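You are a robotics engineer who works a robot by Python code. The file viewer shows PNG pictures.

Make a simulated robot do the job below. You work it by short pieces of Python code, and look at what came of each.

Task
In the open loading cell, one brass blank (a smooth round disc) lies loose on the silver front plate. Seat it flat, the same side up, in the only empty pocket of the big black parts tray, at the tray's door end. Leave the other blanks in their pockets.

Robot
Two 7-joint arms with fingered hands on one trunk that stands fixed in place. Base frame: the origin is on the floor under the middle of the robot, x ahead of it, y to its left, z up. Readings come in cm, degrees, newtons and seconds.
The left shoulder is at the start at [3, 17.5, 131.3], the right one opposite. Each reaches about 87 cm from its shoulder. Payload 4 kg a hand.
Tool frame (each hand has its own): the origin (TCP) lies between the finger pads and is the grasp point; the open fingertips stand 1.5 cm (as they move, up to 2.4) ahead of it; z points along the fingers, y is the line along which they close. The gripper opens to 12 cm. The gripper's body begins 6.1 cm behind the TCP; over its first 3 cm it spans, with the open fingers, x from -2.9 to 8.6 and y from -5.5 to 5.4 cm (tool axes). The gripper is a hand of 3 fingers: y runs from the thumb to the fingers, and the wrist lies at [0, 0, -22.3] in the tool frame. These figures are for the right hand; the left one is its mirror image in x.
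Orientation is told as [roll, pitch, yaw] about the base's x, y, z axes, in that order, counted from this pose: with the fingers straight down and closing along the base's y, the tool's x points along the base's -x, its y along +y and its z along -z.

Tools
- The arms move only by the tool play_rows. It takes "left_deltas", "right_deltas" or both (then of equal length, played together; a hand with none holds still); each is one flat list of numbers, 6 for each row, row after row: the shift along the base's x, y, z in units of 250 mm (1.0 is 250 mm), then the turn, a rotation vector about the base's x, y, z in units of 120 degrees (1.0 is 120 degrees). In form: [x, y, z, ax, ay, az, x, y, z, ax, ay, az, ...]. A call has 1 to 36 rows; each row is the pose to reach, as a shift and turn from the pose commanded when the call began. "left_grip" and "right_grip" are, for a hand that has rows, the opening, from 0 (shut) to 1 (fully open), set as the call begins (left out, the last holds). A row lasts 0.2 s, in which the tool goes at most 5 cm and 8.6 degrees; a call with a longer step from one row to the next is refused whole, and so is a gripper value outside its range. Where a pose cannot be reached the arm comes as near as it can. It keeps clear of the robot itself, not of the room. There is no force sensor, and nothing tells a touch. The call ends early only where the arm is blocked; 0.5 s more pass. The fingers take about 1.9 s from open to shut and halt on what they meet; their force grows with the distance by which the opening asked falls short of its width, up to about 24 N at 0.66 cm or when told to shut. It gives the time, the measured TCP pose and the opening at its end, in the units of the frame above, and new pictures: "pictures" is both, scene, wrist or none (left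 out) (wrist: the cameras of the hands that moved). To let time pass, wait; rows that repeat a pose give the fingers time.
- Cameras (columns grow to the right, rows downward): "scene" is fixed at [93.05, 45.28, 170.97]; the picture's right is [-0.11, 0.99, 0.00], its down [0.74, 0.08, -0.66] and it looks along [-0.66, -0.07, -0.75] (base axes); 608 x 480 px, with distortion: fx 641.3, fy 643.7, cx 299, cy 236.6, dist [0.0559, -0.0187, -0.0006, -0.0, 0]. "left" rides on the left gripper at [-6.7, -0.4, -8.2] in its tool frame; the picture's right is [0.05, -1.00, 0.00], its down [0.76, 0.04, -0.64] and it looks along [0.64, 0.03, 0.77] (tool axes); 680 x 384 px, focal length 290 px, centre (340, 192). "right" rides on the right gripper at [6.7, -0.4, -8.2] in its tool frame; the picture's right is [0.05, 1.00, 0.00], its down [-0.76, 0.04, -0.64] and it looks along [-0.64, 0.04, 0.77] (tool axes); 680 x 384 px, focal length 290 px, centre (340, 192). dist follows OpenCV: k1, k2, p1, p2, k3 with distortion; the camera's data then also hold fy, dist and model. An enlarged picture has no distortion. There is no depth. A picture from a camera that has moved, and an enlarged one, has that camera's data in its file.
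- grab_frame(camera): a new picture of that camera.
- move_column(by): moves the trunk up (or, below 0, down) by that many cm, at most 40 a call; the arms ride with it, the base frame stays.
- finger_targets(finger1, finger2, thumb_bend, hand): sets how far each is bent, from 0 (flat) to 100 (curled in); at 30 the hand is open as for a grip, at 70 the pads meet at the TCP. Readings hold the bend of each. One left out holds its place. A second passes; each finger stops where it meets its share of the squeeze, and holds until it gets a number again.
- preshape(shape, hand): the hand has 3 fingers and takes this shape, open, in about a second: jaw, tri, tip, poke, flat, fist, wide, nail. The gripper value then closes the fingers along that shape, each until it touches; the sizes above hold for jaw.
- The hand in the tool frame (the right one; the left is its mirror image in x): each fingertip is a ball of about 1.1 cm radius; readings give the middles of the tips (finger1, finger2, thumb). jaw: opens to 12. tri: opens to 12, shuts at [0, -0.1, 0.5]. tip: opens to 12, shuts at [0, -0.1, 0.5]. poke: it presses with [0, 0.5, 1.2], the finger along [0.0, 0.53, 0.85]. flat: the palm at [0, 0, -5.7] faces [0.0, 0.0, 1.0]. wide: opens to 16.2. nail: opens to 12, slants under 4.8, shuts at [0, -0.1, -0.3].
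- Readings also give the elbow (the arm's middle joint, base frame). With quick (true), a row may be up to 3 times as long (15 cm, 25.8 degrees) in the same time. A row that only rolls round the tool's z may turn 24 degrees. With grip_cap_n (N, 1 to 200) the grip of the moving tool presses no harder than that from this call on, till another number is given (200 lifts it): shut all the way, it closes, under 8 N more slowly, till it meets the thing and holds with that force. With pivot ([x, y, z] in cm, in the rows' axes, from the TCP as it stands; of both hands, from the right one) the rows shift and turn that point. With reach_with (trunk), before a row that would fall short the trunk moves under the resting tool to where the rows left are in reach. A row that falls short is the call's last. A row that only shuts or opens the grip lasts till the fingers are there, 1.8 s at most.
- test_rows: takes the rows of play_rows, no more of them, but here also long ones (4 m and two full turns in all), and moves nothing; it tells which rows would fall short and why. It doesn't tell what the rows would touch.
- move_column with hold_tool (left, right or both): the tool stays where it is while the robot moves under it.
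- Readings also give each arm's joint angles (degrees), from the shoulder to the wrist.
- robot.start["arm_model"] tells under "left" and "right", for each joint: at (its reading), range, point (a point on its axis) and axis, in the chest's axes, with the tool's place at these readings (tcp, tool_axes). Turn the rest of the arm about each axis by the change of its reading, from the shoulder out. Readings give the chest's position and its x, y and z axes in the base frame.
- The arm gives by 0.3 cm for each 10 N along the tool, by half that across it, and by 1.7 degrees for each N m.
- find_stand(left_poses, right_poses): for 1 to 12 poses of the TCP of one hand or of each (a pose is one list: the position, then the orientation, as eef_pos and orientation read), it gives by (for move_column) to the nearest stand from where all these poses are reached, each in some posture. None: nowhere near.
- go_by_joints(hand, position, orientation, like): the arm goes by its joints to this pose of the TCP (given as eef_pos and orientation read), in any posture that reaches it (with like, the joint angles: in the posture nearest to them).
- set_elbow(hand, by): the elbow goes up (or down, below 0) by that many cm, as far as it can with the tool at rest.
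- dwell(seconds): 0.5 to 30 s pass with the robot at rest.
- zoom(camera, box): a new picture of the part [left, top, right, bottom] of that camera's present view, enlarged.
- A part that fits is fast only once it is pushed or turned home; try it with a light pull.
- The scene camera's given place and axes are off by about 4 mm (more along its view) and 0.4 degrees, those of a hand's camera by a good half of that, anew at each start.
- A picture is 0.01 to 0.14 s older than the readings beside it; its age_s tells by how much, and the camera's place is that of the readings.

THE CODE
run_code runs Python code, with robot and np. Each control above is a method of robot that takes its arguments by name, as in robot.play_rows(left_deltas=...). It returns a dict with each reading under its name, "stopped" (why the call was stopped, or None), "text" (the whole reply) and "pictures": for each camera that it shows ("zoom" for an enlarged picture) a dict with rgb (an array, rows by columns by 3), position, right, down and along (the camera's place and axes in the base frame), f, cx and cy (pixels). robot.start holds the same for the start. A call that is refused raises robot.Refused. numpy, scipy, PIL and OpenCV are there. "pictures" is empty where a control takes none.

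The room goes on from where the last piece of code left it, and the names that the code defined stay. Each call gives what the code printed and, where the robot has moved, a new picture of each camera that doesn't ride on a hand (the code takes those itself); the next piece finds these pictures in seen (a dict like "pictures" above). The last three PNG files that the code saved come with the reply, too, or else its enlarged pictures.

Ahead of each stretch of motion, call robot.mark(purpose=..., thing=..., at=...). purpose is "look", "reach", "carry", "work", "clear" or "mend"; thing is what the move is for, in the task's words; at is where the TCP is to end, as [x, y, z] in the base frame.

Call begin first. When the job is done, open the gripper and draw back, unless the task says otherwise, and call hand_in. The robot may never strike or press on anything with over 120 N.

Request:
begin()

```text
The code runs in /workdir/runs/start0.
time_s: 0.0
left_eef_pos: [35.37, 45.62, 122.42]
left_orientation: [0.0, 0.0, 0.0]
left_finger_gap: 12.0
left_shape: jaw
left_bend: [30.0, 30.0, 30.0]
left_fingertips: [[-1.52, 7.13, 0.5], [1.48, 7.09, 0.45], [-0.02, -7.2, 0.32]]
left_joint angles: [17.7, 11.0, -18.6, 104.7, -15.8, 53.9, 62.5]
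left_elbow: [11.98, 32.2, 160.37]
right_eef_pos: [44.47, 5.83, 129.7]
right_orientation: [-0.1, -0.1, 0.1]
right_finger_gap: 11.98
right_shape: jaw
right_bend: [30.0, 30.0, 30.0]
right_fingertips: [[1.54, 7.02, 0.52], [-1.53, 7.08, 0.53], [0.02, -7.21, 0.19]]
right_joint angles: [-33.7, 36.2, 1.9, 86.0, -18.5, 70.8, -46.5]
right_elbow: [21.75, -14.0, 158.8]
trunk travel left (down, up): [-37.5, 16.5]
chest position: [-0.03, 0.15, 131.34]
chest axes: [[1.0, 0.0004, -0.0003], [-0.0004, 1.0, -0.0001], [0.0003, 0.0001, 1.0]]
at 0 s; pictures: scene
```

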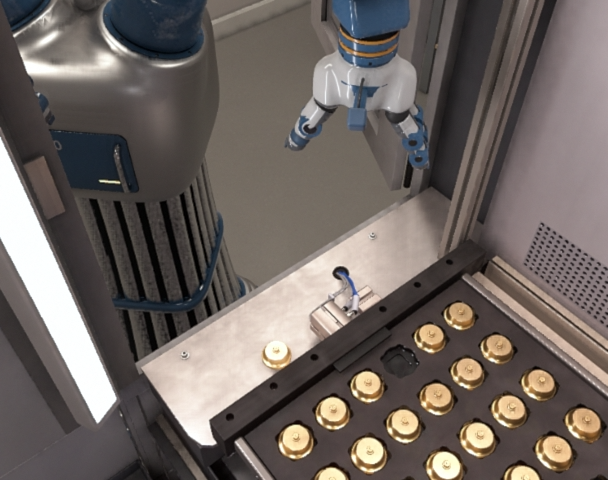

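```python
from PIL import Image
import json
print({k:v for k,v in robot.start.items() if k not in('pictures','text')})
def sv(p,name): Image.fromarray(np.asarray(p['rgb']).astype('uint8')).save(name)
def info(p): return {k:v for k,v in p.items() if k!='rgb'}
S0=robot.start['pictures']['scene']; print(info(S0))
z1=robot.zoom(camera='scene',box=[230,310,330,390])['pictures']['zoom'];sv(z1,'z1.png');print(info(z1),z1['rgb'].shape)
z2=robot.zoom(camera='scene',box=[345,315,455,405])['pictures']['zoom'];sv(z2,'z2.png');print(info(z2))
z3=robot.zoom(camera='scene',box=[120,180,500,480])['pictures']['zoom'];sv(z3,'z3.png');print(info(z3))
```

```text
{'stopped': None, 'time_s': 0.0, 'left_eef_pos': [35.37, 45.62, 122.42], 'left_orientation': [0.0, 0.0, 0.0], 'left_finger_gap': 12.0, 'left_shape': 'jaw', 'left_bend': [30.0, 30.0, 30.0], 'left_fingertips': [[-1.52, 7.13, 0.5], [1.48, 7.09, 0.45], [-0.02, -7.2, 0.32]], 'left_joint angles': [17.7, 11.0, -18.6, 104.7, -15.8, 53.9, 62.5], 'left_elbow': [11.98, 32.2, 160.37], 'right_eef_pos': [44.47, 5.83, 129.7], 'right_orientation': [-0.1, -0.1, 0.1], 'right_finger_gap': 11.98, 'right_shape': 'jaw', 'right_bend': [30.0, 30.0, 30.0], 'right_fingertips': [[1.54, 7.02, 0.52], [-1.53, 7.08, 0.53], [0.02, -7.21, 0.19]], 'right_joint angles': [-33.7, 36.2, 1.9, 86.0, -18.5, 70.8, -46.5], 'right_elbow': [21.75, -14.0, 158.8], 'trunk travel left (down, up)': [-37.5, 16.5], 'chest position': [-0.03, 0.15, 131.34], 'chest axes': [[1.0, 0.0004, -0.0003], [-0.0004, 1.0, -0.0001], [0.0003, 0.0001, 1.0]], 'arm_model': {'left': {'at': [17.75, 11.01, -18.6, 104.75, -15.76, 53.92, 62.45], 'range': [[-129.0, 129.0], [-84.0, 118.0], [-147.0, 147.0], [2.0, 147.0], [-164.0, 164.0], [-115.0, 115.0], [-172.0, 172.0]], 'point': [[2.96, 12.01, -15.01], [2.96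, 17.49, 0.02], [4.77, 21.4, 9.03], [11.84, 32.27, 28.71], [20.24, 37.76, 25.73], [35.21, 45.58, 13.43], [35.22, 45.58, 6.43]], 'axis': [[-0.0003, 0.3428, 0.9394], [-0.3047, 0.8947, -0.3266], [-0.1816, -0.3912, -0.9022], [-0.5871, 0.7792, -0.2197], [-0.7167, -0.3741, 0.5886], [-0.4627, 0.8865, -0.0001], [-0.0004, -0.0001, 1.0]], 'slides': [False, False, False, False, False, False, False], 'tcp': [35.22, 45.58, -8.83], 'tool_axes': [[-1.0, -0.0003, -0.0004], [-0.0003, 1.0, 0.0001], [0.0004, 0.0001, -1.0]]}, 'right': {'at': [-33.68, 36.19, 1.95, 86.01, -18.45, 70.76, -46.54], 'range': [[-129.0, 129.0], [-84.0, 118.0], [-147.0, 147.0], [2.0, 147.0], [-164.0, 164.0], [-115.0, 115.0], [-172.0, 172.0]], 'point': [[2.96, -12.02, -15.01], [2.96, -17.51, 0.02], [7.86, -17.2, 8.71], [21.65, -14.15, 27.59], [29.98, -7.82, 27.57], [44.3, 5.75, 20.69], [44.3, 5.75, 13.69]], 'axis': [[0.0003, 0.343, -0.9394], [-0.5546, 0.7817, 0.2852], [0.491, 0.0307, 0.8706], [-0.5771, 0.7601, 0.2987], [0.6852, 0.6496, -0.3294], [-0.6881, 0.7256, -0.0002], [0.0003, 0.0, -1.0]], 'slides': [False, False, False, False, False, False, False], 'tcp': [44.3, 5.75, -1.57], 'tool_axes': [[-1.0, -0.0003, -0.0003], [-0.0003, 1.0, 0.0], [0.0003, 0.0, -1.0]]}}}
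{'position': array([ 93.05,  45.28, 170.97]), 'right': array([-0.1102,  0.9939,  0.    ]), 'down': array([ 0.7436,  0.0824, -0.6635]), 'along': array([-0.6595, -0.0731, -0.7481]), 'f': 641.3, 'cx': 299.0, 'cy': 236.6, 'fy': 643.7, 'dist': array([ 0.0559, -0.0187, -0.0006, -0.    ,  0.    ]), 'model': 'radial', 'age_s': 0.114}
{'position': array([ 93.05,  45.28, 170.97]), 'right': array([-0.1102,  0.9939,  0.    ]), 'down': array([ 0.7436,  0.0824, -0.6635]), 'along': array([-0.6595, -0.0731, -0.7481]), 'f': 3881.8, 'cx': 418.8, 'cy': -442.4, 'age_s': 0.114} (480, 608, 3)
{'position': array([ 93.05,  45.28, 170.97]), 'right': array([-0.1102,  0.9939,  0.    ]), 'down': array([ 0.7436,  0.0824, -0.6635]), 'along': array([-0.6595, -0.0731, -0.7481]), 'f': 3445.8, 'cx': -236.5, 'cy': -418.3, 'age_s': 0.114}
{'position': array([ 93.05,  45.28, 170.97]), 'right': array([-0.1102,  0.9939,  0.    ]), 'down': array([ 0.7436,  0.0824, -0.6635]), 'along': array([-0.6595, -0.0731, -0.7481]), 'f': 1031.4, 'cx': 286.5, 'cy': 91.6, 'age_s': 0.114}
at 0 s; pictures: z1.png, z2.png, z3.png
```

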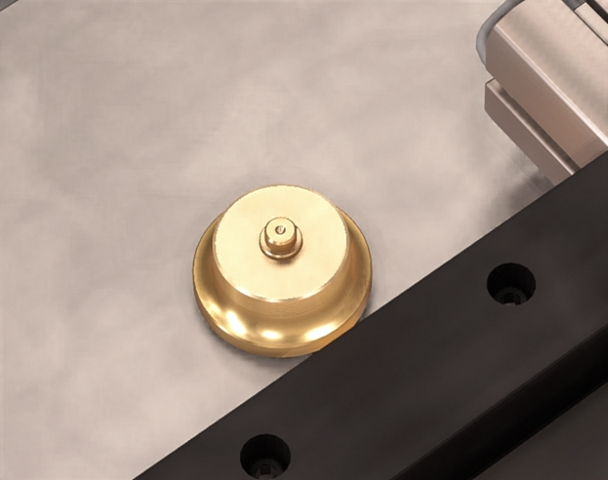

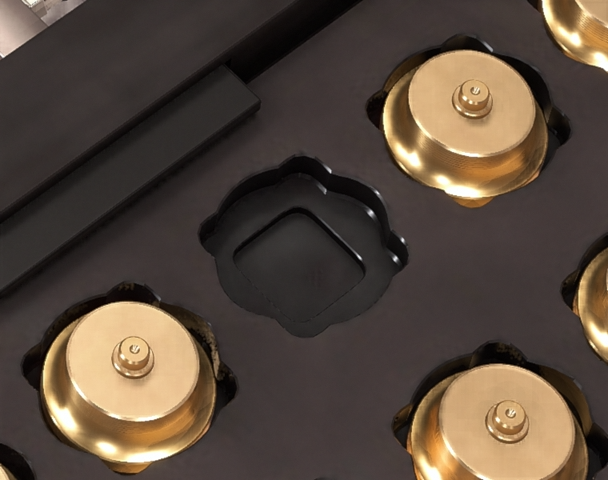

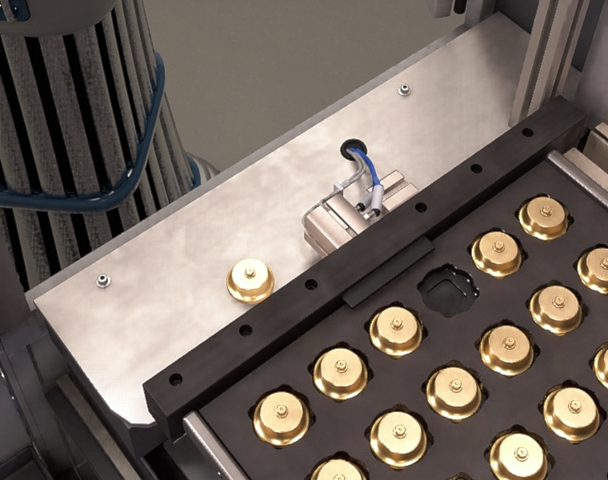

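```python
L0=robot.grab_frame(camera='left')['pictures']['left'];sv(L0,'l0.png');print(info(L0))
R0=robot.grab_frame(camera='right')['pictures']['right'];sv(R0,'r0.png');print(info(R0))
```

```text
{'position': array([ 41.92,  45.3 , 130.66]), 'right': array([-0.0524, -0.9987, -0.0017]), 'down': array([-0.7649,  0.0391,  0.643 ]), 'along': array([-0.6421,  0.0349, -0.7659]), 'f': 289.7, 'cx': 340.0, 'cy': 192.0, 'age_s': 0.027}
{'position': array([ 37.73,   5.44, 137.79]), 'right': array([-0.0537,  0.9986, -0.0018]), 'down': array([0.7646, 0.0423, 0.6432]), 'along': array([ 0.6423,  0.0331, -0.7657]), 'f': 289.7, 'cx': 340.0, 'cy': 192.0, 'age_s': 0.038}
at 0 s; pictures: l0.png, r0.png
```

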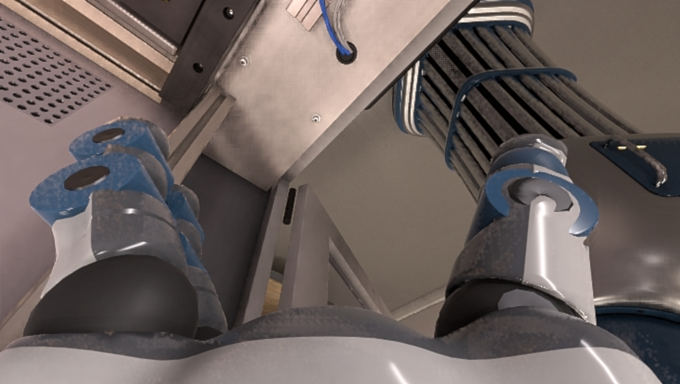

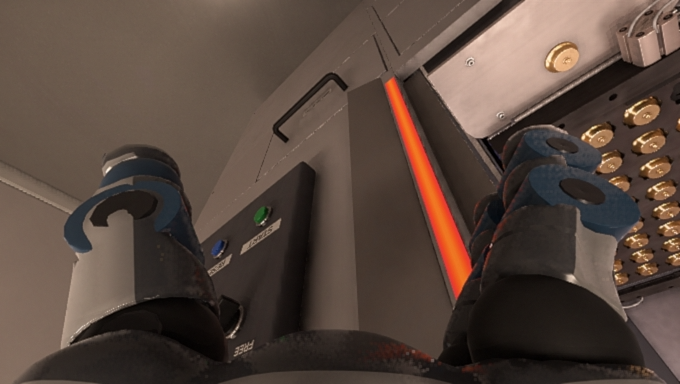

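```python
r1=robot.zoom(camera='right',box=[520,20,620,100])['pictures']['zoom'];sv(r1,'r1.png');print(info(r1),r1['rgb'].shape)
r2=robot.zoom(camera='right',box=[420,0,680,200])['pictures']['zoom'];sv(r2,'r2.png');print(info(r2))
l1=robot.zoom(camera='left',box=[140,0,440,200])['pictures']['zoom'];sv(l1,'l1.png');print(info(l1))
```

```text
{'position': array([ 37.73,   5.44, 137.79]), 'right': array([-0.0537,  0.9986, -0.0018]), 'down': array([0.7646, 0.0423, 0.6432]), 'along': array([ 0.6423,  0.0331, -0.7657]), 'f': 1390.4, 'cx': -764.0, 'cy': 825.6, 'age_s': 0.038} (384, 680, 3)
{'position': array([ 37.73,   5.44, 137.79]), 'right': array([-0.0537,  0.9986, -0.0018]), 'down': array([0.7646, 0.0423, 0.6432]), 'along': array([ 0.6423,  0.0331, -0.7657]), 'f': 556.2, 'cx': 27.2, 'cy': 368.6, 'age_s': 0.038}
{'position': array([ 41.92,  45.3 , 130.66]), 'right': array([-0.0524, -0.9987, -0.0017]), 'down': array([-0.7649,  0.0391,  0.643 ]), 'along': array([-0.6421,  0.0349, -0.7659]), 'f': 556.2, 'cx': 436.0, 'cy': 368.6, 'age_s': 0.027}
at 0 s; pictures: r1.png, r2.png, l1.png
```

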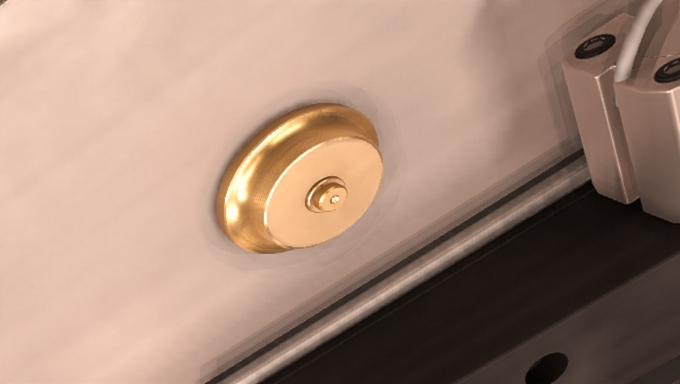

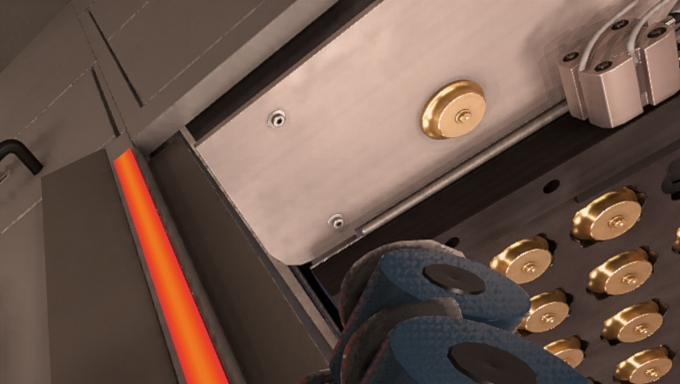

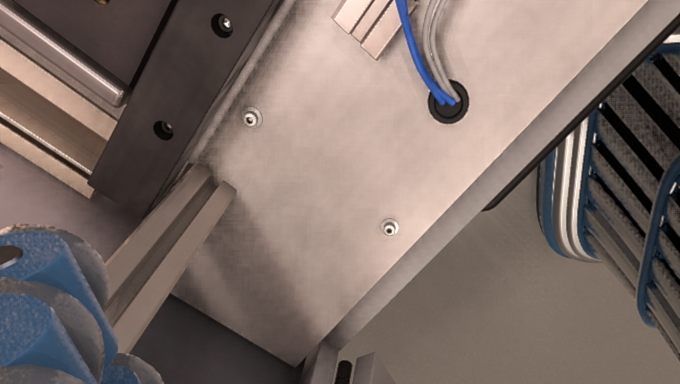

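```python
import cv2
def ray(p,u,v):
    fy=p.get('fy',p['f'])
    if 'dist' in p and p['dist'] is not None:
        K=np.array([[p['f'],0,p['cx']],[0,fy,p['cy']],[0,0,1]])
        x,y=cv2.undistortPoints(np.array([[[u,v]]],float),K,np.array(p['dist'],float))[0,0]
    else: x,y=(u-p['cx'])/p['f'],(v-p['cy'])/fy
    d=np.array(p['along'])+x*np.array(p['right'])+y*np.array(p['down'])
    return np.array(p['position'],float),d/np.linalg.norm(d)
def tri(*rs):
    A=np.zeros((3,3));b=np.zeros(3)
    for o,d in rs:
        M=np.eye(3)-np.outer(d,d);A+=M;b+=M@o
    X=np.linalg.solve(A,b)
    return X.round(2),[round(float(np.linalg.norm(np.cross(X-o,d))),2) for o,d in rs]
def onz(p,u,v,z):
    o,d=ray(p,u,v);return (o+d*(z-o[2])/d[2])
def proj(p,X):
    d=np.array(X)-p['position'];x=d@p['right']/(d@p['along']);y=d@p['down']/(d@p['along'])
    if 'dist' in p:
        k=p['dist'];r=x*x+y*y;s=1+k[0]*r+k[1]*r*r
        x,y=x*s+2*k[2]*x*y,y*s+k[2]*(r+2*y*y)
    return np.array([p['cx']+p['f']*x,p['cy']+p.get('fy',p['f'])*y])
print('blank pin',tri(ray(z1,280.5,229.5),ray(r1,335,200)))
print('screw A',tri(ray(z3,103,280),ray(r2,278,120)))
print('screw B',tri(ray(z3,404.5,90),ray(l1,390,228)))
print('grommet',tri(ray(z3,353,149),ray(l1,448,101)))
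print('blank row1 2',tri(ray(z3,397,323),ray(r2,617,222)))
print('blank row1 1',tri(ray(z3,342,366),ray(r2,531,268)))
print('hole',tri(ray(z3,311,284),ray(r2,551,186)))
print('hole',tri(ray(z3,476,168),ray(l1,222,25)))
print('hole',tri(ray(z3,527,132),ray(l1,163,129)))
```

```text
blank pin (array([47.66, 37.04, 96.41]), [0.15, 0.15])
screw A (array([48.94, 24.56, 94.69]), [0.16, 0.16])
screw B (array([25.15, 49.36, 95.62]), [0.0, 0.0])
grommet (array([32.91, 44.99, 95.46]), [0.13, 0.13])
blank row1 2 (array([53.19, 49.31, 99.88]), [0.13, 0.13])
blank row1 1 (array([57.2 , 45.39, 99.92]), [0.1, 0.1])
hole (array([ 50.72,  42.42, 100.24]), [0.15, 0.15])
hole (array([ 38.08,  55.45, 100.81]), [0.01, 0.01])
hole (array([ 33.69,  59.89, 100.88]), [0.06, 0.06])
at 0 s; pictures: none, as the robot has not moved
```

```python
def up(p,name,box,k):
    im=Image.fromarray(np.asarray(p['rgb']).astype('uint8')).crop(box)
    im=im.resize((im.width*k,im.height*k),Image.BICUBIC); im.save(name)
up(z1,'a.png',(170,160,400,380),4)
im=np.clip((z2['rgb'].astype(float)/255)**0.55*1.25,0,1)*255
Image.fromarray(im.astype('uint8')).crop((170,130,440,360)).resize((1080,920),Image.BICUBIC).save('b.png')
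up(r1,'c.png',(190,80,410,280),4)
```

```text
at 0 s; pictures: a.png, b.png, c.png
```

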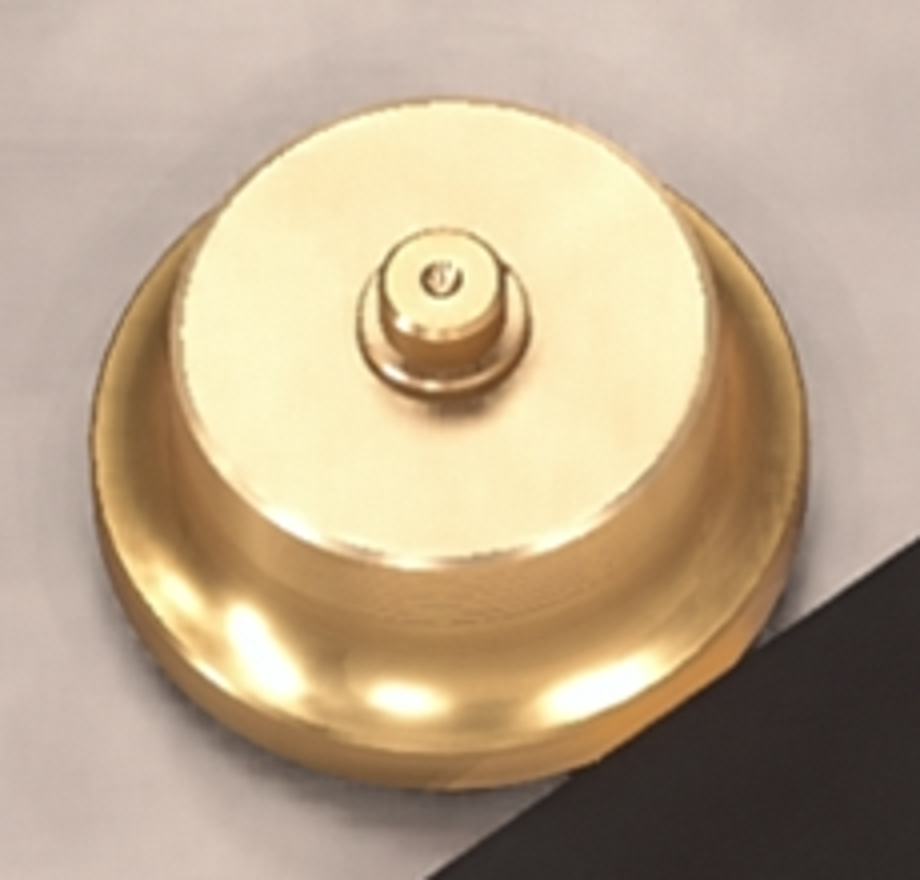

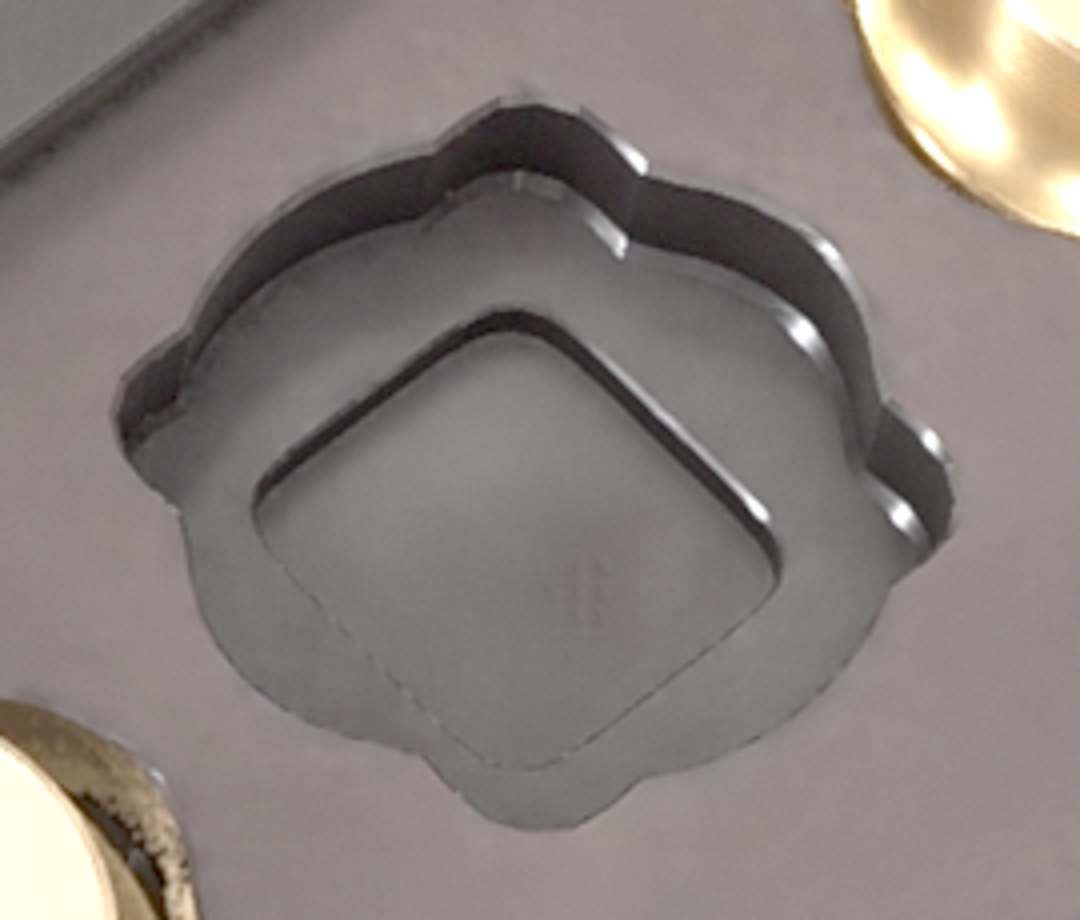

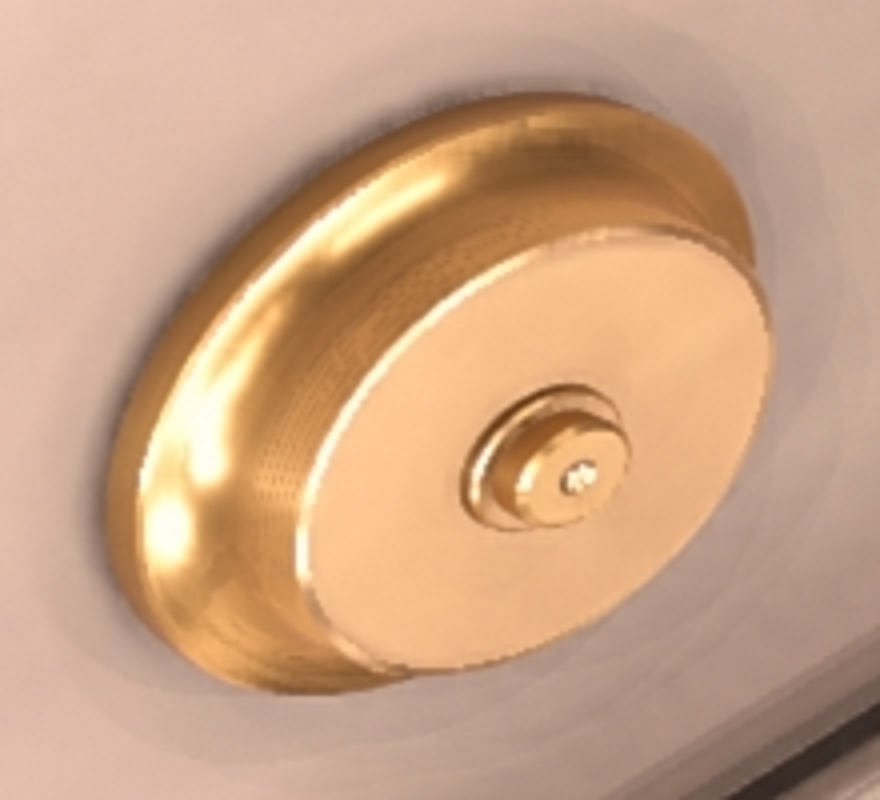

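```python
from PIL import ImageDraw
ang=np.radians(44.3)
es=np.array([np.cos(ang),np.sin(ang),0]);et=np.array([-np.sin(ang),np.cos(ang),0]);ez=np.array([0,0,1.])
def st(X): X=np.array(X);return np.array([X@es,X@et,X[2]]).round(2)
def xyz(s,t,z): return s*es+t*et+z*ez
def circ(c,r,n=90): return [np.array(c)+r*np.array([np.cos(a),np.sin(a),0]) for a in np.linspace(0,2*np.pi,n)]
def overlay(p,curves,name,box=None,k=3,gam=1):
    im=(np.clip((p['rgb'].astype(float)/255)**gam,0,1)*255).astype('uint8')
    im=Image.fromarray(im)
    if box is None: box=(0,0,im.width,im.height)
    im=im.crop(box);im=im.resize((im.width*k,im.height*k),Image.BICUBIC);d=ImageDraw.Draw(im)
    for c in curves:
        d.line([tuple((proj(p,X)+0.0-np.array(box[:2]))*k) for X in c],fill=(0,255,0),width=1)
    im.save(name)
prof=[(0.36,0),(1.54,-0.58),(2.04,-1.72),(2.04,-2.14)]
def model(top): return [circ(np.array(top)+[0,0,dz],r) for r,dz in prof]
overlay(z1,model(onz(z1,280.4,229.5,96.4)),'a.png',(170,160,400,380),4)
overlay(r1,model(onz(r1,334.8,200,96.4)),'c.png',(190,80,410,280),4)
def rect(p,z,s0,s1,t0,t1,k,gam=0.6):
    ss,tt=np.meshgrid(np.arange(s0,s1,1/k),np.arange(t0,t1,1/k),indexing='ij')
    X=ss[...,None]*es+tt[...,None]*et+z*ez-p['position']
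    w=X@p['along'];u=p['cx']+p['f']*(X@p['right'])/w-0.5;v=p['cy']+p['f']*(X@p['down'])/w-0.5
    im=cv2.remap(np.asarray(p['rgb']),u.astype('float32'),v.astype('float32'),cv2.INTER_CUBIC)
    im=Image.fromarray((np.clip((im/255.)**gam,0,1)*255).astype('uint8'));d=ImageDraw.Draw(im)
    for s in range(int(np.ceil(s0)),int(s1)+1):
        d.text((2,(s-s0)*k-5),str(s),fill=(0,255,0))
        for t in range(int(np.ceil(t0)),int(t1)+1):
            x,y=(t-t0)*k,(s-s0)*k;d.ellipse([x-1,y-1,x+1,y+1],fill=(0,255,0))
    for t in range(int(np.ceil(t0)),int(t1)+1): d.text(((t-t0)*k-5,2),str(t),fill=(0,255,0))
    return im
rect(z2,98.5,65,81,-5,11,60).save('b.png')
```

```text
at 0 s; pictures: a.png, c.png, b.png
```

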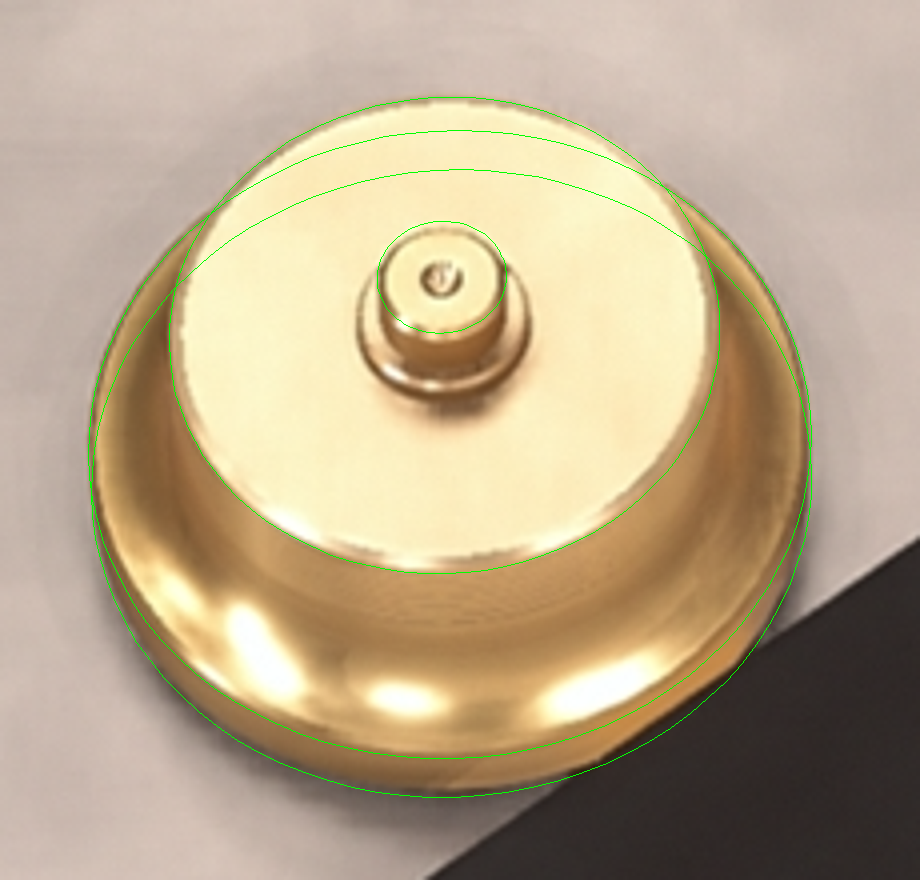

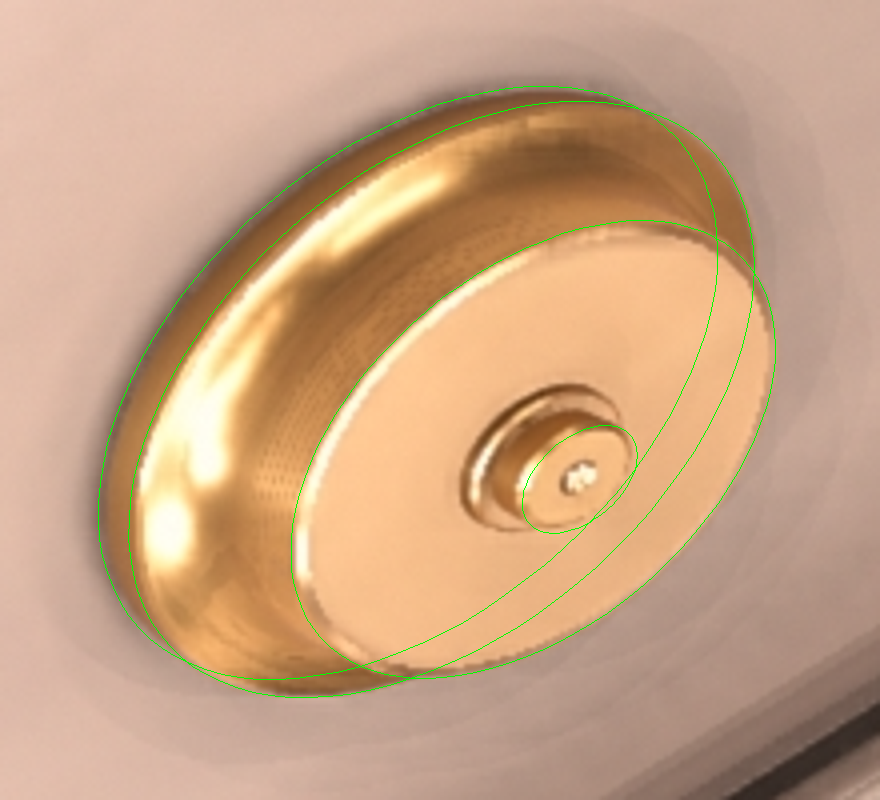

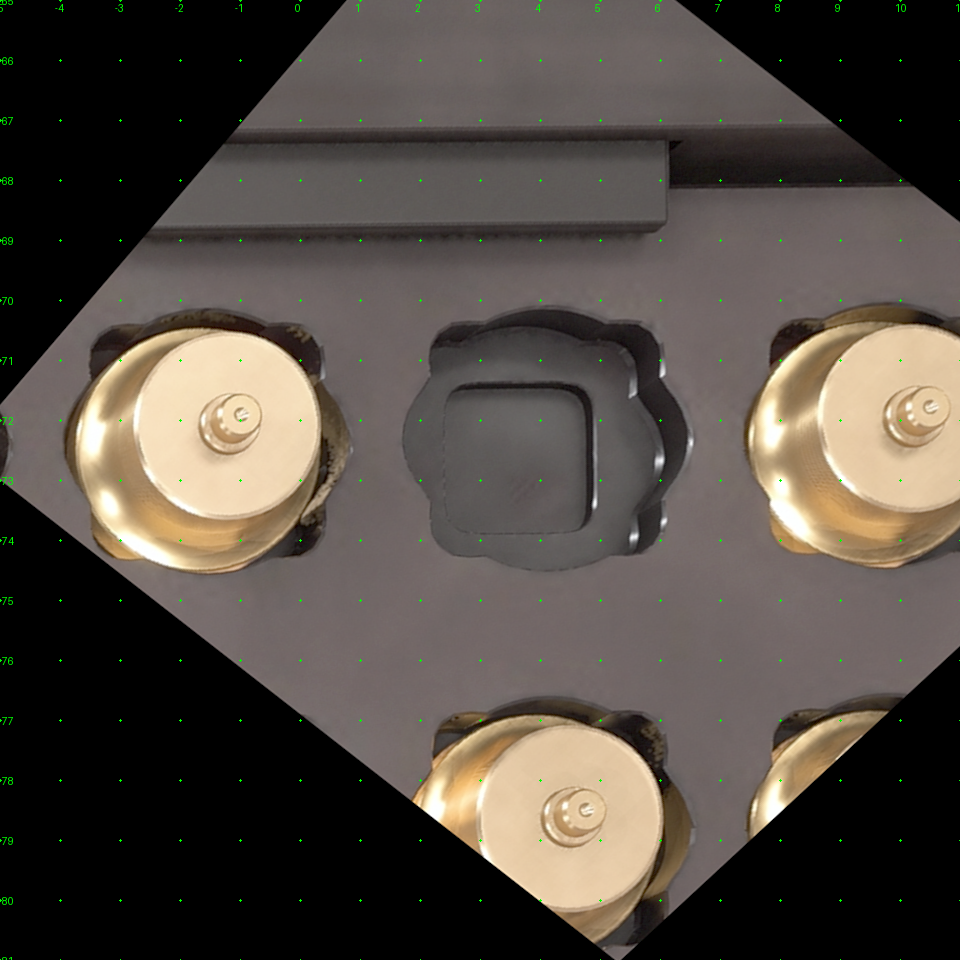

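```python
z4=robot.zoom(camera='scene',box=[290,255,400,345])['pictures']['zoom'];sv(z4,'z4.png')
r3=robot.zoom(camera='right',box=[590,0,680,80])['pictures']['zoom'];sv(r3,'r3.png')
z5=robot.zoom(camera='scene',box=[270,40,450,182])['pictures']['zoom'];sv(z5,'z5.png')
print(info(z4),info(r3),info(z5))
```

```text
{'position': array([ 93.05,  45.28, 170.97]), 'right': array([-0.1102,  0.9939,  0.    ]), 'down': array([ 0.7436,  0.0824, -0.6635]), 'along': array([-0.6595, -0.0731, -0.7481]), 'f': 3436.5, 'cx': 57.8, 'cy': -98.1, 'age_s': 0.114} {'position': array([ 37.73,   5.44, 137.79]), 'right': array([-0.0537,  0.9986, -0.0018]), 'down': array([0.7646, 0.0423, 0.6432]), 'along': array([ 0.6423,  0.0331, -0.7657]), 'f': 1390.4, 'cx': -952.0, 'cy': 921.6, 'age_s': 0.038} {'position': array([ 93.05,  45.28, 170.97]), 'right': array([-0.1102,  0.9939,  0.    ]), 'down': array([ 0.7436,  0.0824, -0.6635]), 'along': array([-0.6595, -0.0731, -0.7481]), 'f': 2173.5, 'cx': 98.1, 'cy': 661.8, 'age_s': 0.114}
at 0 s; pictures: z4.png, r3.png, z5.png
```

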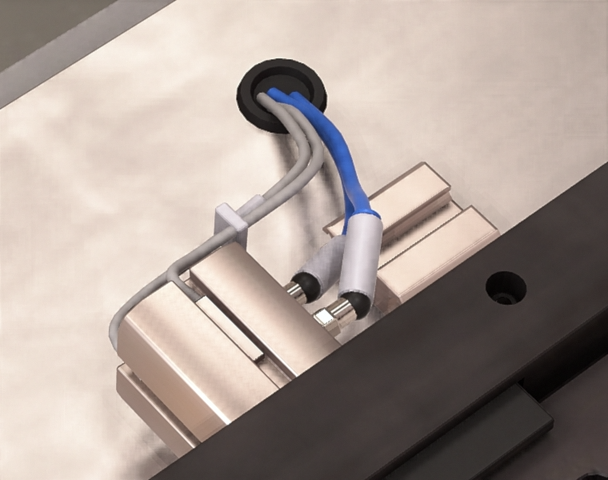

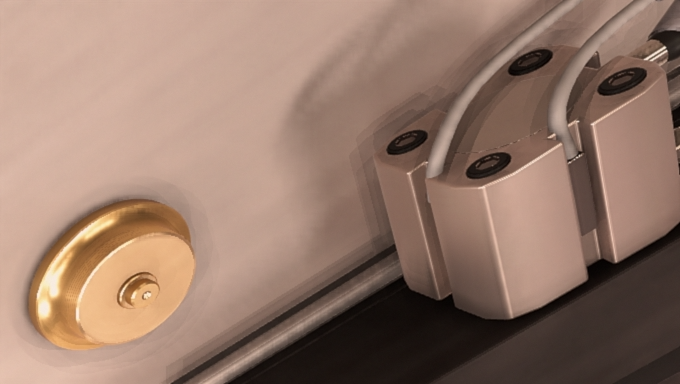

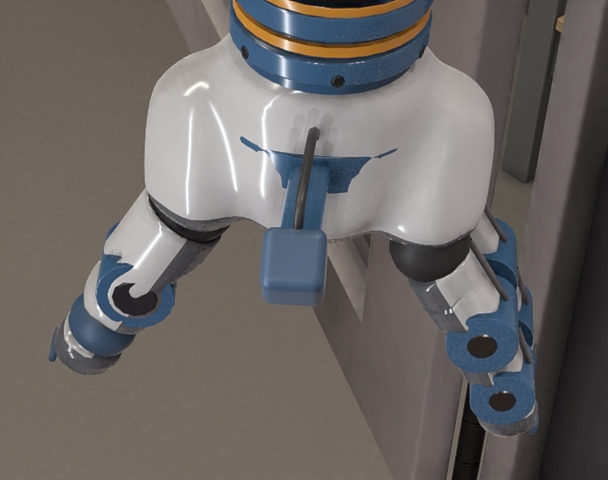

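```python
from scipy.spatial.transform import Rotation as Rot
for n,a,b in [('cyl top near corner',(135,310),(482,187)),('cyl slot',(172,281),(561,142)),('cyl low',(120,364),(411,175))]:
    X,e=tri(ray(z4,*a),ray(r3,*b));print(n,st(X),e)
print('blank',st([47.66,37.04,96.41]))
print('bar front edge',st(onz(z4,150,480,100.4)),st(onz(z4,608,163,100.4)))
def rows_to(cur,way,step=4.0,astep=7.5):
    # way: list of (pos, yawdelta-from-current)
    out=[];p0=np.array(cur,float);y0=0
    for p,y in way:
        p=np.array(p,float)
        n=int(max(1,np.ceil(np.linalg.norm(p-p0)/step),np.ceil(abs(y-y0)/astep)))
        for i in range(1,n+1):
            q=p0+(p-p0)*i/n;yy=y0+(y-y0)*i/n
            out+=list((q-np.array(cur))/25)+[0,0,yy/120]
        p0,y0=p,y
    return [float(v) for v in out]
cur=np.array([35.37,45.62,122.42])
rw=rows_to(cur,[([47.6,37.1,108],44.3),([47.6,37.1,96.5],44.3),([47.6,37.1,106],44.3),(xyz(72.3,4.1,106),44.3),(xyz(72.3,4.1,100),44.3)])
print(robot.test_rows(left_deltas=rw)['text'])
```

```text
cyl top near corner [60.43 -0.87 99.65] [0.29, 0.29]
cyl slot [60.36  0.5  99.8 ] [0.16, 0.16]
cyl low [60.39 -1.21 97.65] [0.19, 0.19]
blank [59.98 -6.78 96.41]
bar front edge [ 64.78  -3.69 100.4 ] [ 64.66  11.56 100.4 ]
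every row is in reach
left fingertips at the last pose, as now bent (base frame): [[44.9, 59.5, 99.5], [42.7, 57.4, 99.5], [53.8, 48.2, 99.7]]
at 0 s; pictures: scene
```

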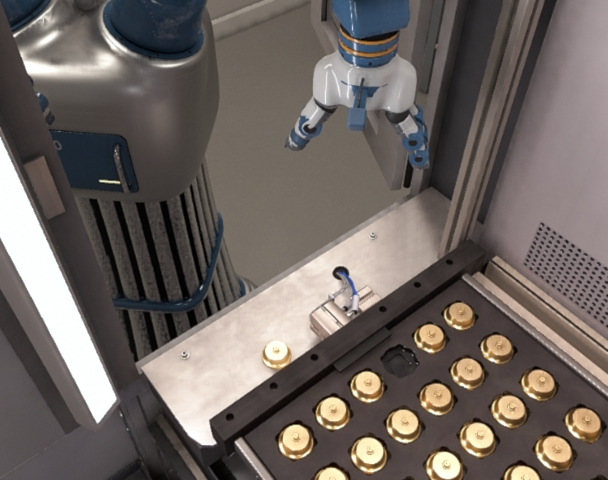

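```python
cmd={'p':np.array([35.37,45.62,122.42]),'R':Rot.identity()}
def path(way,n=None,step=3.5,astep=6.5):
    # way: [(pos, Rot absolute)], eased along a polyline
    P=[cmd['p']]+[np.array(w[0],float) for w in way]
    V=[np.zeros(3)]+[(w[1]*cmd['R'].inv()).as_rotvec(degrees=True) for w in way]
    L=[max(np.linalg.norm(P[i+1]-P[i])/step,np.linalg.norm(V[i+1]-V[i])/astep,1e-6) for i in range(len(way))]
    C=np.concatenate([[0],np.cumsum(L)])
    if n is None: n=int(np.ceil(C[-1]*1.25))
    out=[]
    for i in range(1,n+1):
        u=i/n;u=0.5*u+0.5*(3*u*u-2*u**3);c=u*C[-1]
        p=np.array([np.interp(c,C,[q[k] for q in P]) for k in range(3)])
        v=np.array([np.interp(c,C,[q[k] for q in V]) for k in range(3)])
        out+=list((p-P[0])/25)+list(v/120)
    return [float(x) for x in out]
def show(r):
    for k in ['stopped','time_s','left_eef_pos','left_orientation','left_finger_gap','left_bend','left_fingertips','left_elbow','left_joint angles']: print(k,r.get(k))
def go(way,n=None,step=3.5,**kw):
    r=robot.play_rows(left_deltas=path(way,n,step),**kw)
    cmd['p']=np.array(way[-1][0],float);cmd['R']=way[-1][1];show(r);return r
Ry=Rot.from_euler('z',44.3,degrees=True)
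robot.mark(purpose='reach',thing='loose brass blank',at=[47.6,37.0,106.5])
m1=go([([47.6,37.0,106.5],Ry)],left_grip=0.36,pictures='both')
L1=m1['pictures']['left'];sv(L1,'l.png');print(info(L1))
```

```text
stopped None
time_s 2.5
left_eef_pos [47.51, 36.88, 106.5]
left_orientation [-0.3, 0.0, 44.5]
left_finger_gap 4.27
left_bend [56.0, 56.0, 56.0]
left_fingertips [[-1.49, 3.07, 0.5], [1.51, 3.14, 0.49], [0.03, -3.3, 0.34]]
left_elbow [27.43, 29.12, 151.05]
left_joint angles [6.7, 42.1, -23.7, 94.8, -4.0, 37.3, 113.9]
{'position': array([ 52.65,  41.42, 114.84]), 'right': array([ 0.6611, -0.7503,  0.0055]), 'down': array([-0.5771, -0.5038,  0.6427]), 'along': array([-0.4794, -0.428 , -0.7661]), 'f': 289.7, 'cx': 340.0, 'cy': 192.0, 'age_s': 0.015}
at 2 s; pictures: scene, l.png
```

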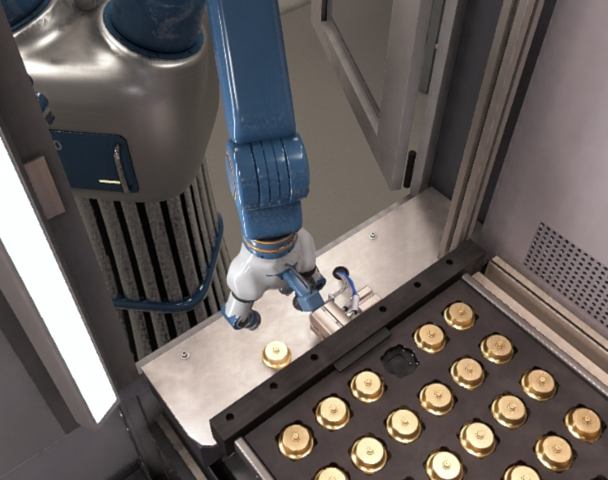

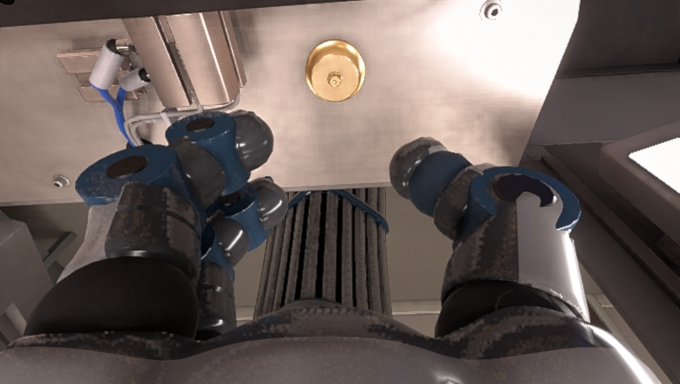

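```python
z6=robot.zoom(camera='scene',box=[210,240,350,350])['pictures']['zoom'];sv(z6,'z6.png')
l2=robot.zoom(camera='left',box=[280,30,390,110])['pictures']['zoom'];sv(l2,'l2.png')
l3=robot.zoom(camera='left',box=[40,0,380,260])['pictures']['zoom'];sv(l3,'l3.png')
print(info(z6),info(l2),info(l3))
```

```text
{'position': array([ 93.05,  45.28, 170.97]), 'right': array([-0.1102,  0.9939,  0.    ]), 'down': array([ 0.7436,  0.0824, -0.6635]), 'along': array([-0.6595, -0.0731, -0.7481]), 'f': 2787.0, 'cx': 386.4, 'cy': -12.6, 'age_s': 0.101} {'position': array([ 52.65,  41.42, 114.84]), 'right': array([ 0.6611, -0.7503,  0.0055]), 'down': array([-0.5771, -0.5038,  0.6427]), 'along': array([-0.4794, -0.428 , -0.7661]), 'f': 1390.4, 'cx': 364.0, 'cy': 777.6, 'age_s': 0.015} {'position': array([ 52.65,  41.42, 114.84]), 'right': array([ 0.6611, -0.7503,  0.0055]), 'down': array([-0.5771, -0.5038,  0.6427]), 'along': array([-0.4794, -0.428 , -0.7661]), 'f': 427.8, 'cx': 502.2, 'cy': 283.6, 'age_s': 0.015}
at 2 s; pictures: z6.png, l2.png, l3.png
```

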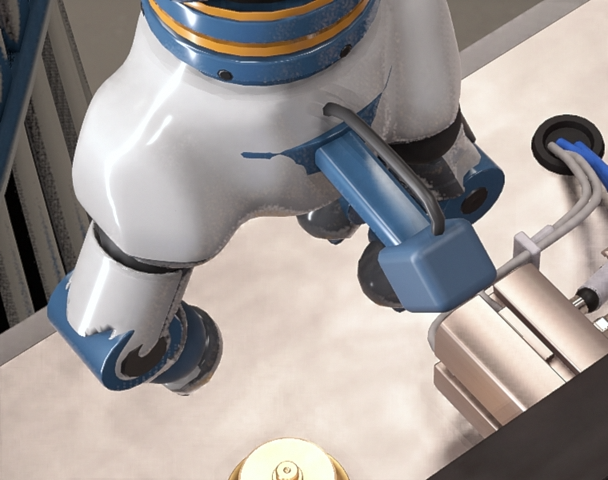

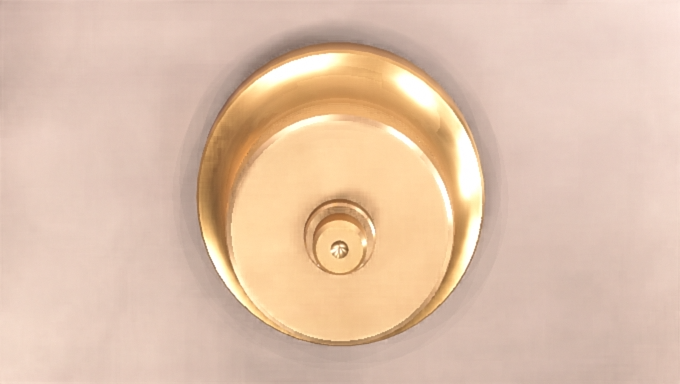

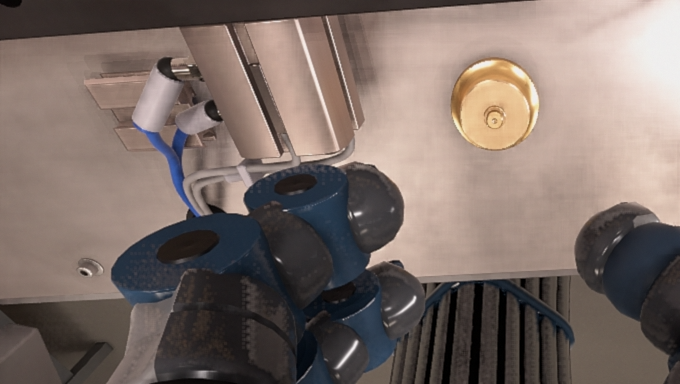

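```python
T0=np.array([[-1,0,0],[0,1,0],[0,0,-1.]])
def toolR(r): return Rot.from_euler('xyz',r['left_orientation'],degrees=True).as_matrix()@T0
def to_tool(r,X): return (toolR(r).T@(np.array(X)-np.array(r['left_eef_pos']))).round(2)
def on_tool(r,p,u,v,ax,val):
    o,d=ray(p,u,v);R=toolR(r);o=R.T@(o-np.array(r['left_eef_pos']));d=R.T@d
    return (o+d*(val-o[ax])/d[ax]).round(2)
print('cam in tool',to_tool(m1,L1['position']))
X,e=tri(ray(z6,473,201),ray(l3,188,246));print('mid joint cap',to_tool(m1,X),e)
X,e=tri(ray(z6,142,360),ray(L1,521,188));print('thumb joint cap',to_tool(m1,X),e)
for n,uv in [('mid cap',(188,246)),('mid outer',(111,272)),('dist cap',(295,184)),('dist outer',(244,200)),('dist inner',(347,175))]:
    print(n,on_tool(m1,l3,*uv,0,-2.65))
print('tips proj',[proj(l3,np.array(m1['left_eef_pos'])+toolR(m1)@np.array(t)).round(0) for t in m1['left_fingertips']])
a,b,c=ray(z1,280.4,229.5),ray(r1,334.8,200),ray(l2,339.5,249.5)
for n,rs in [('all',(a,b,c)),('sc+l',(a,c)),('r+l',(b,c))]:
    X,e=tri(*rs);print(n,X,st(X),e)
for n,aa,bb in [('cyl top near corner',(135,310),(327,150)),('cyl slot',(172,281),(290,154))]:
    X,e=tri(ray(z4,*aa),ray(l3,*bb));print(n,st(X),e)
X,e=tri(ray(r2,337,221),ray(L1,491,11));print('screw',st(X),e)
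X,e=tri(ray(l1,390,228),ray(l3,89,268));print('screw B',st(X),e)
overlay(l2,model(onz(l2,339.5,249.5,96.6)),'a.png',(170,20,510,360),3)
```

```text
cam in tool [-6.85 -0.41 -8.34]
mid joint cap [-2.98  5.01 -2.53] [0.08, 0.08]
thumb joint cap [-1.42 -5.16 -2.11] [0.07, 0.07]
mid cap [-2.65  5.59 -1.88]
mid outer [-2.65  6.55 -2.58]
dist cap [-2.65  4.47  0.45]
dist outer [-2.65  5.34 -0.19]
dist inner [-2.65  3.38  0.78]
tips proj [array([370., 224.]), array([394., 314.]), array([629., 266.])]
all [47.65 37.16 96.29] [60.06 -6.68 96.29] [0.17, 0.2, 0.15]
sc+l [47.69 37.27 96.59] [60.16 -6.63 96.59] [0.12, 0.12]
r+l [47.72 37.22 96.09] [60.15 -6.69 96.09] [0.13, 0.13]
cyl top near corner [ 61.45  -1.45 101.75] [0.05, 0.05]
cyl slot [ 61.55  -0.41 102.16] [0.02, 0.02]
screw [ 63.24 -16.45  94.07] [0.07, 0.07]
screw B [52.18 18.22 94.53] [0.01, 0.01]
at 2 s; pictures: a.png
```

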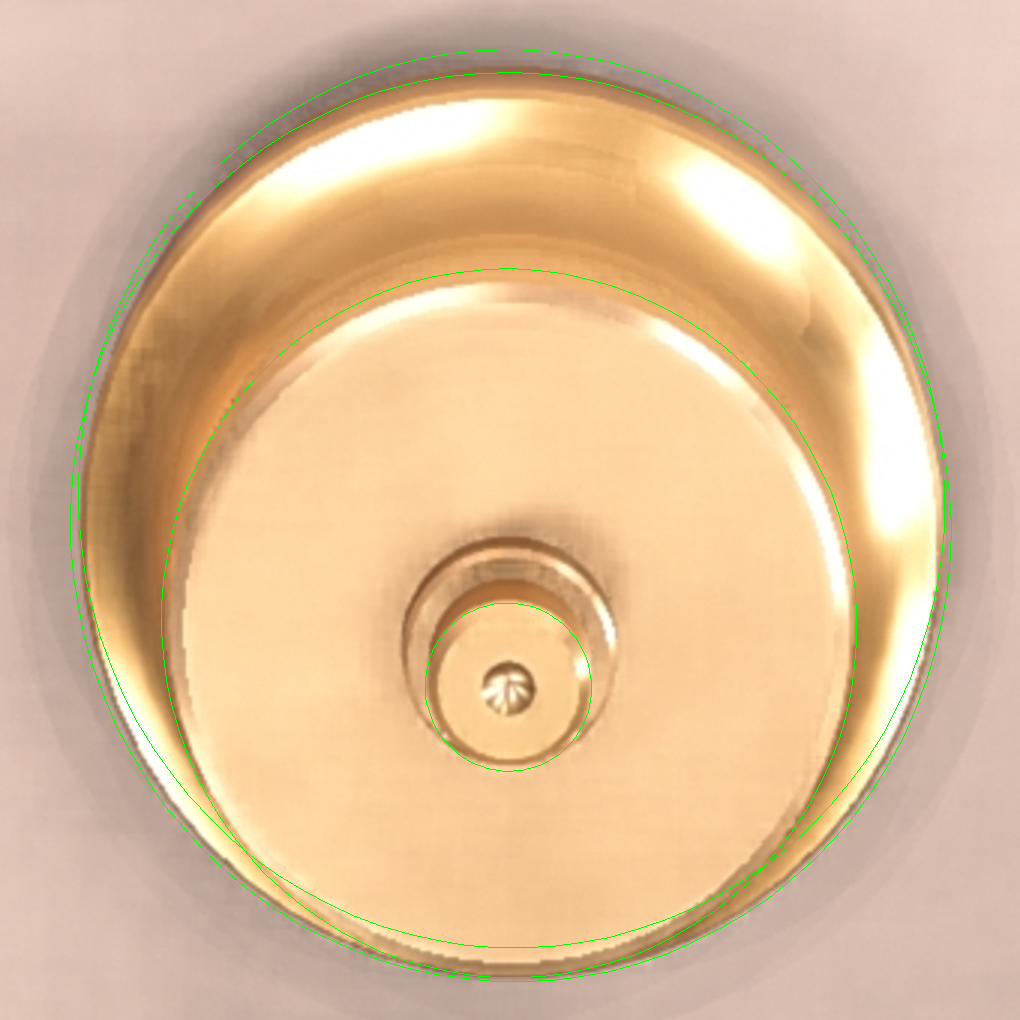

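```python
l4=robot.zoom(camera='left',box=[110,0,290,135])['pictures']['zoom'];up(l4,'l4.png',(0,0,680,384),2)
up(z4,'a.png',(80,190,380,480),3)
up(r3,'b.png',(340,0,680,340),3)
```

```text
at 2 s; pictures: l4.png, a.png, b.png
```

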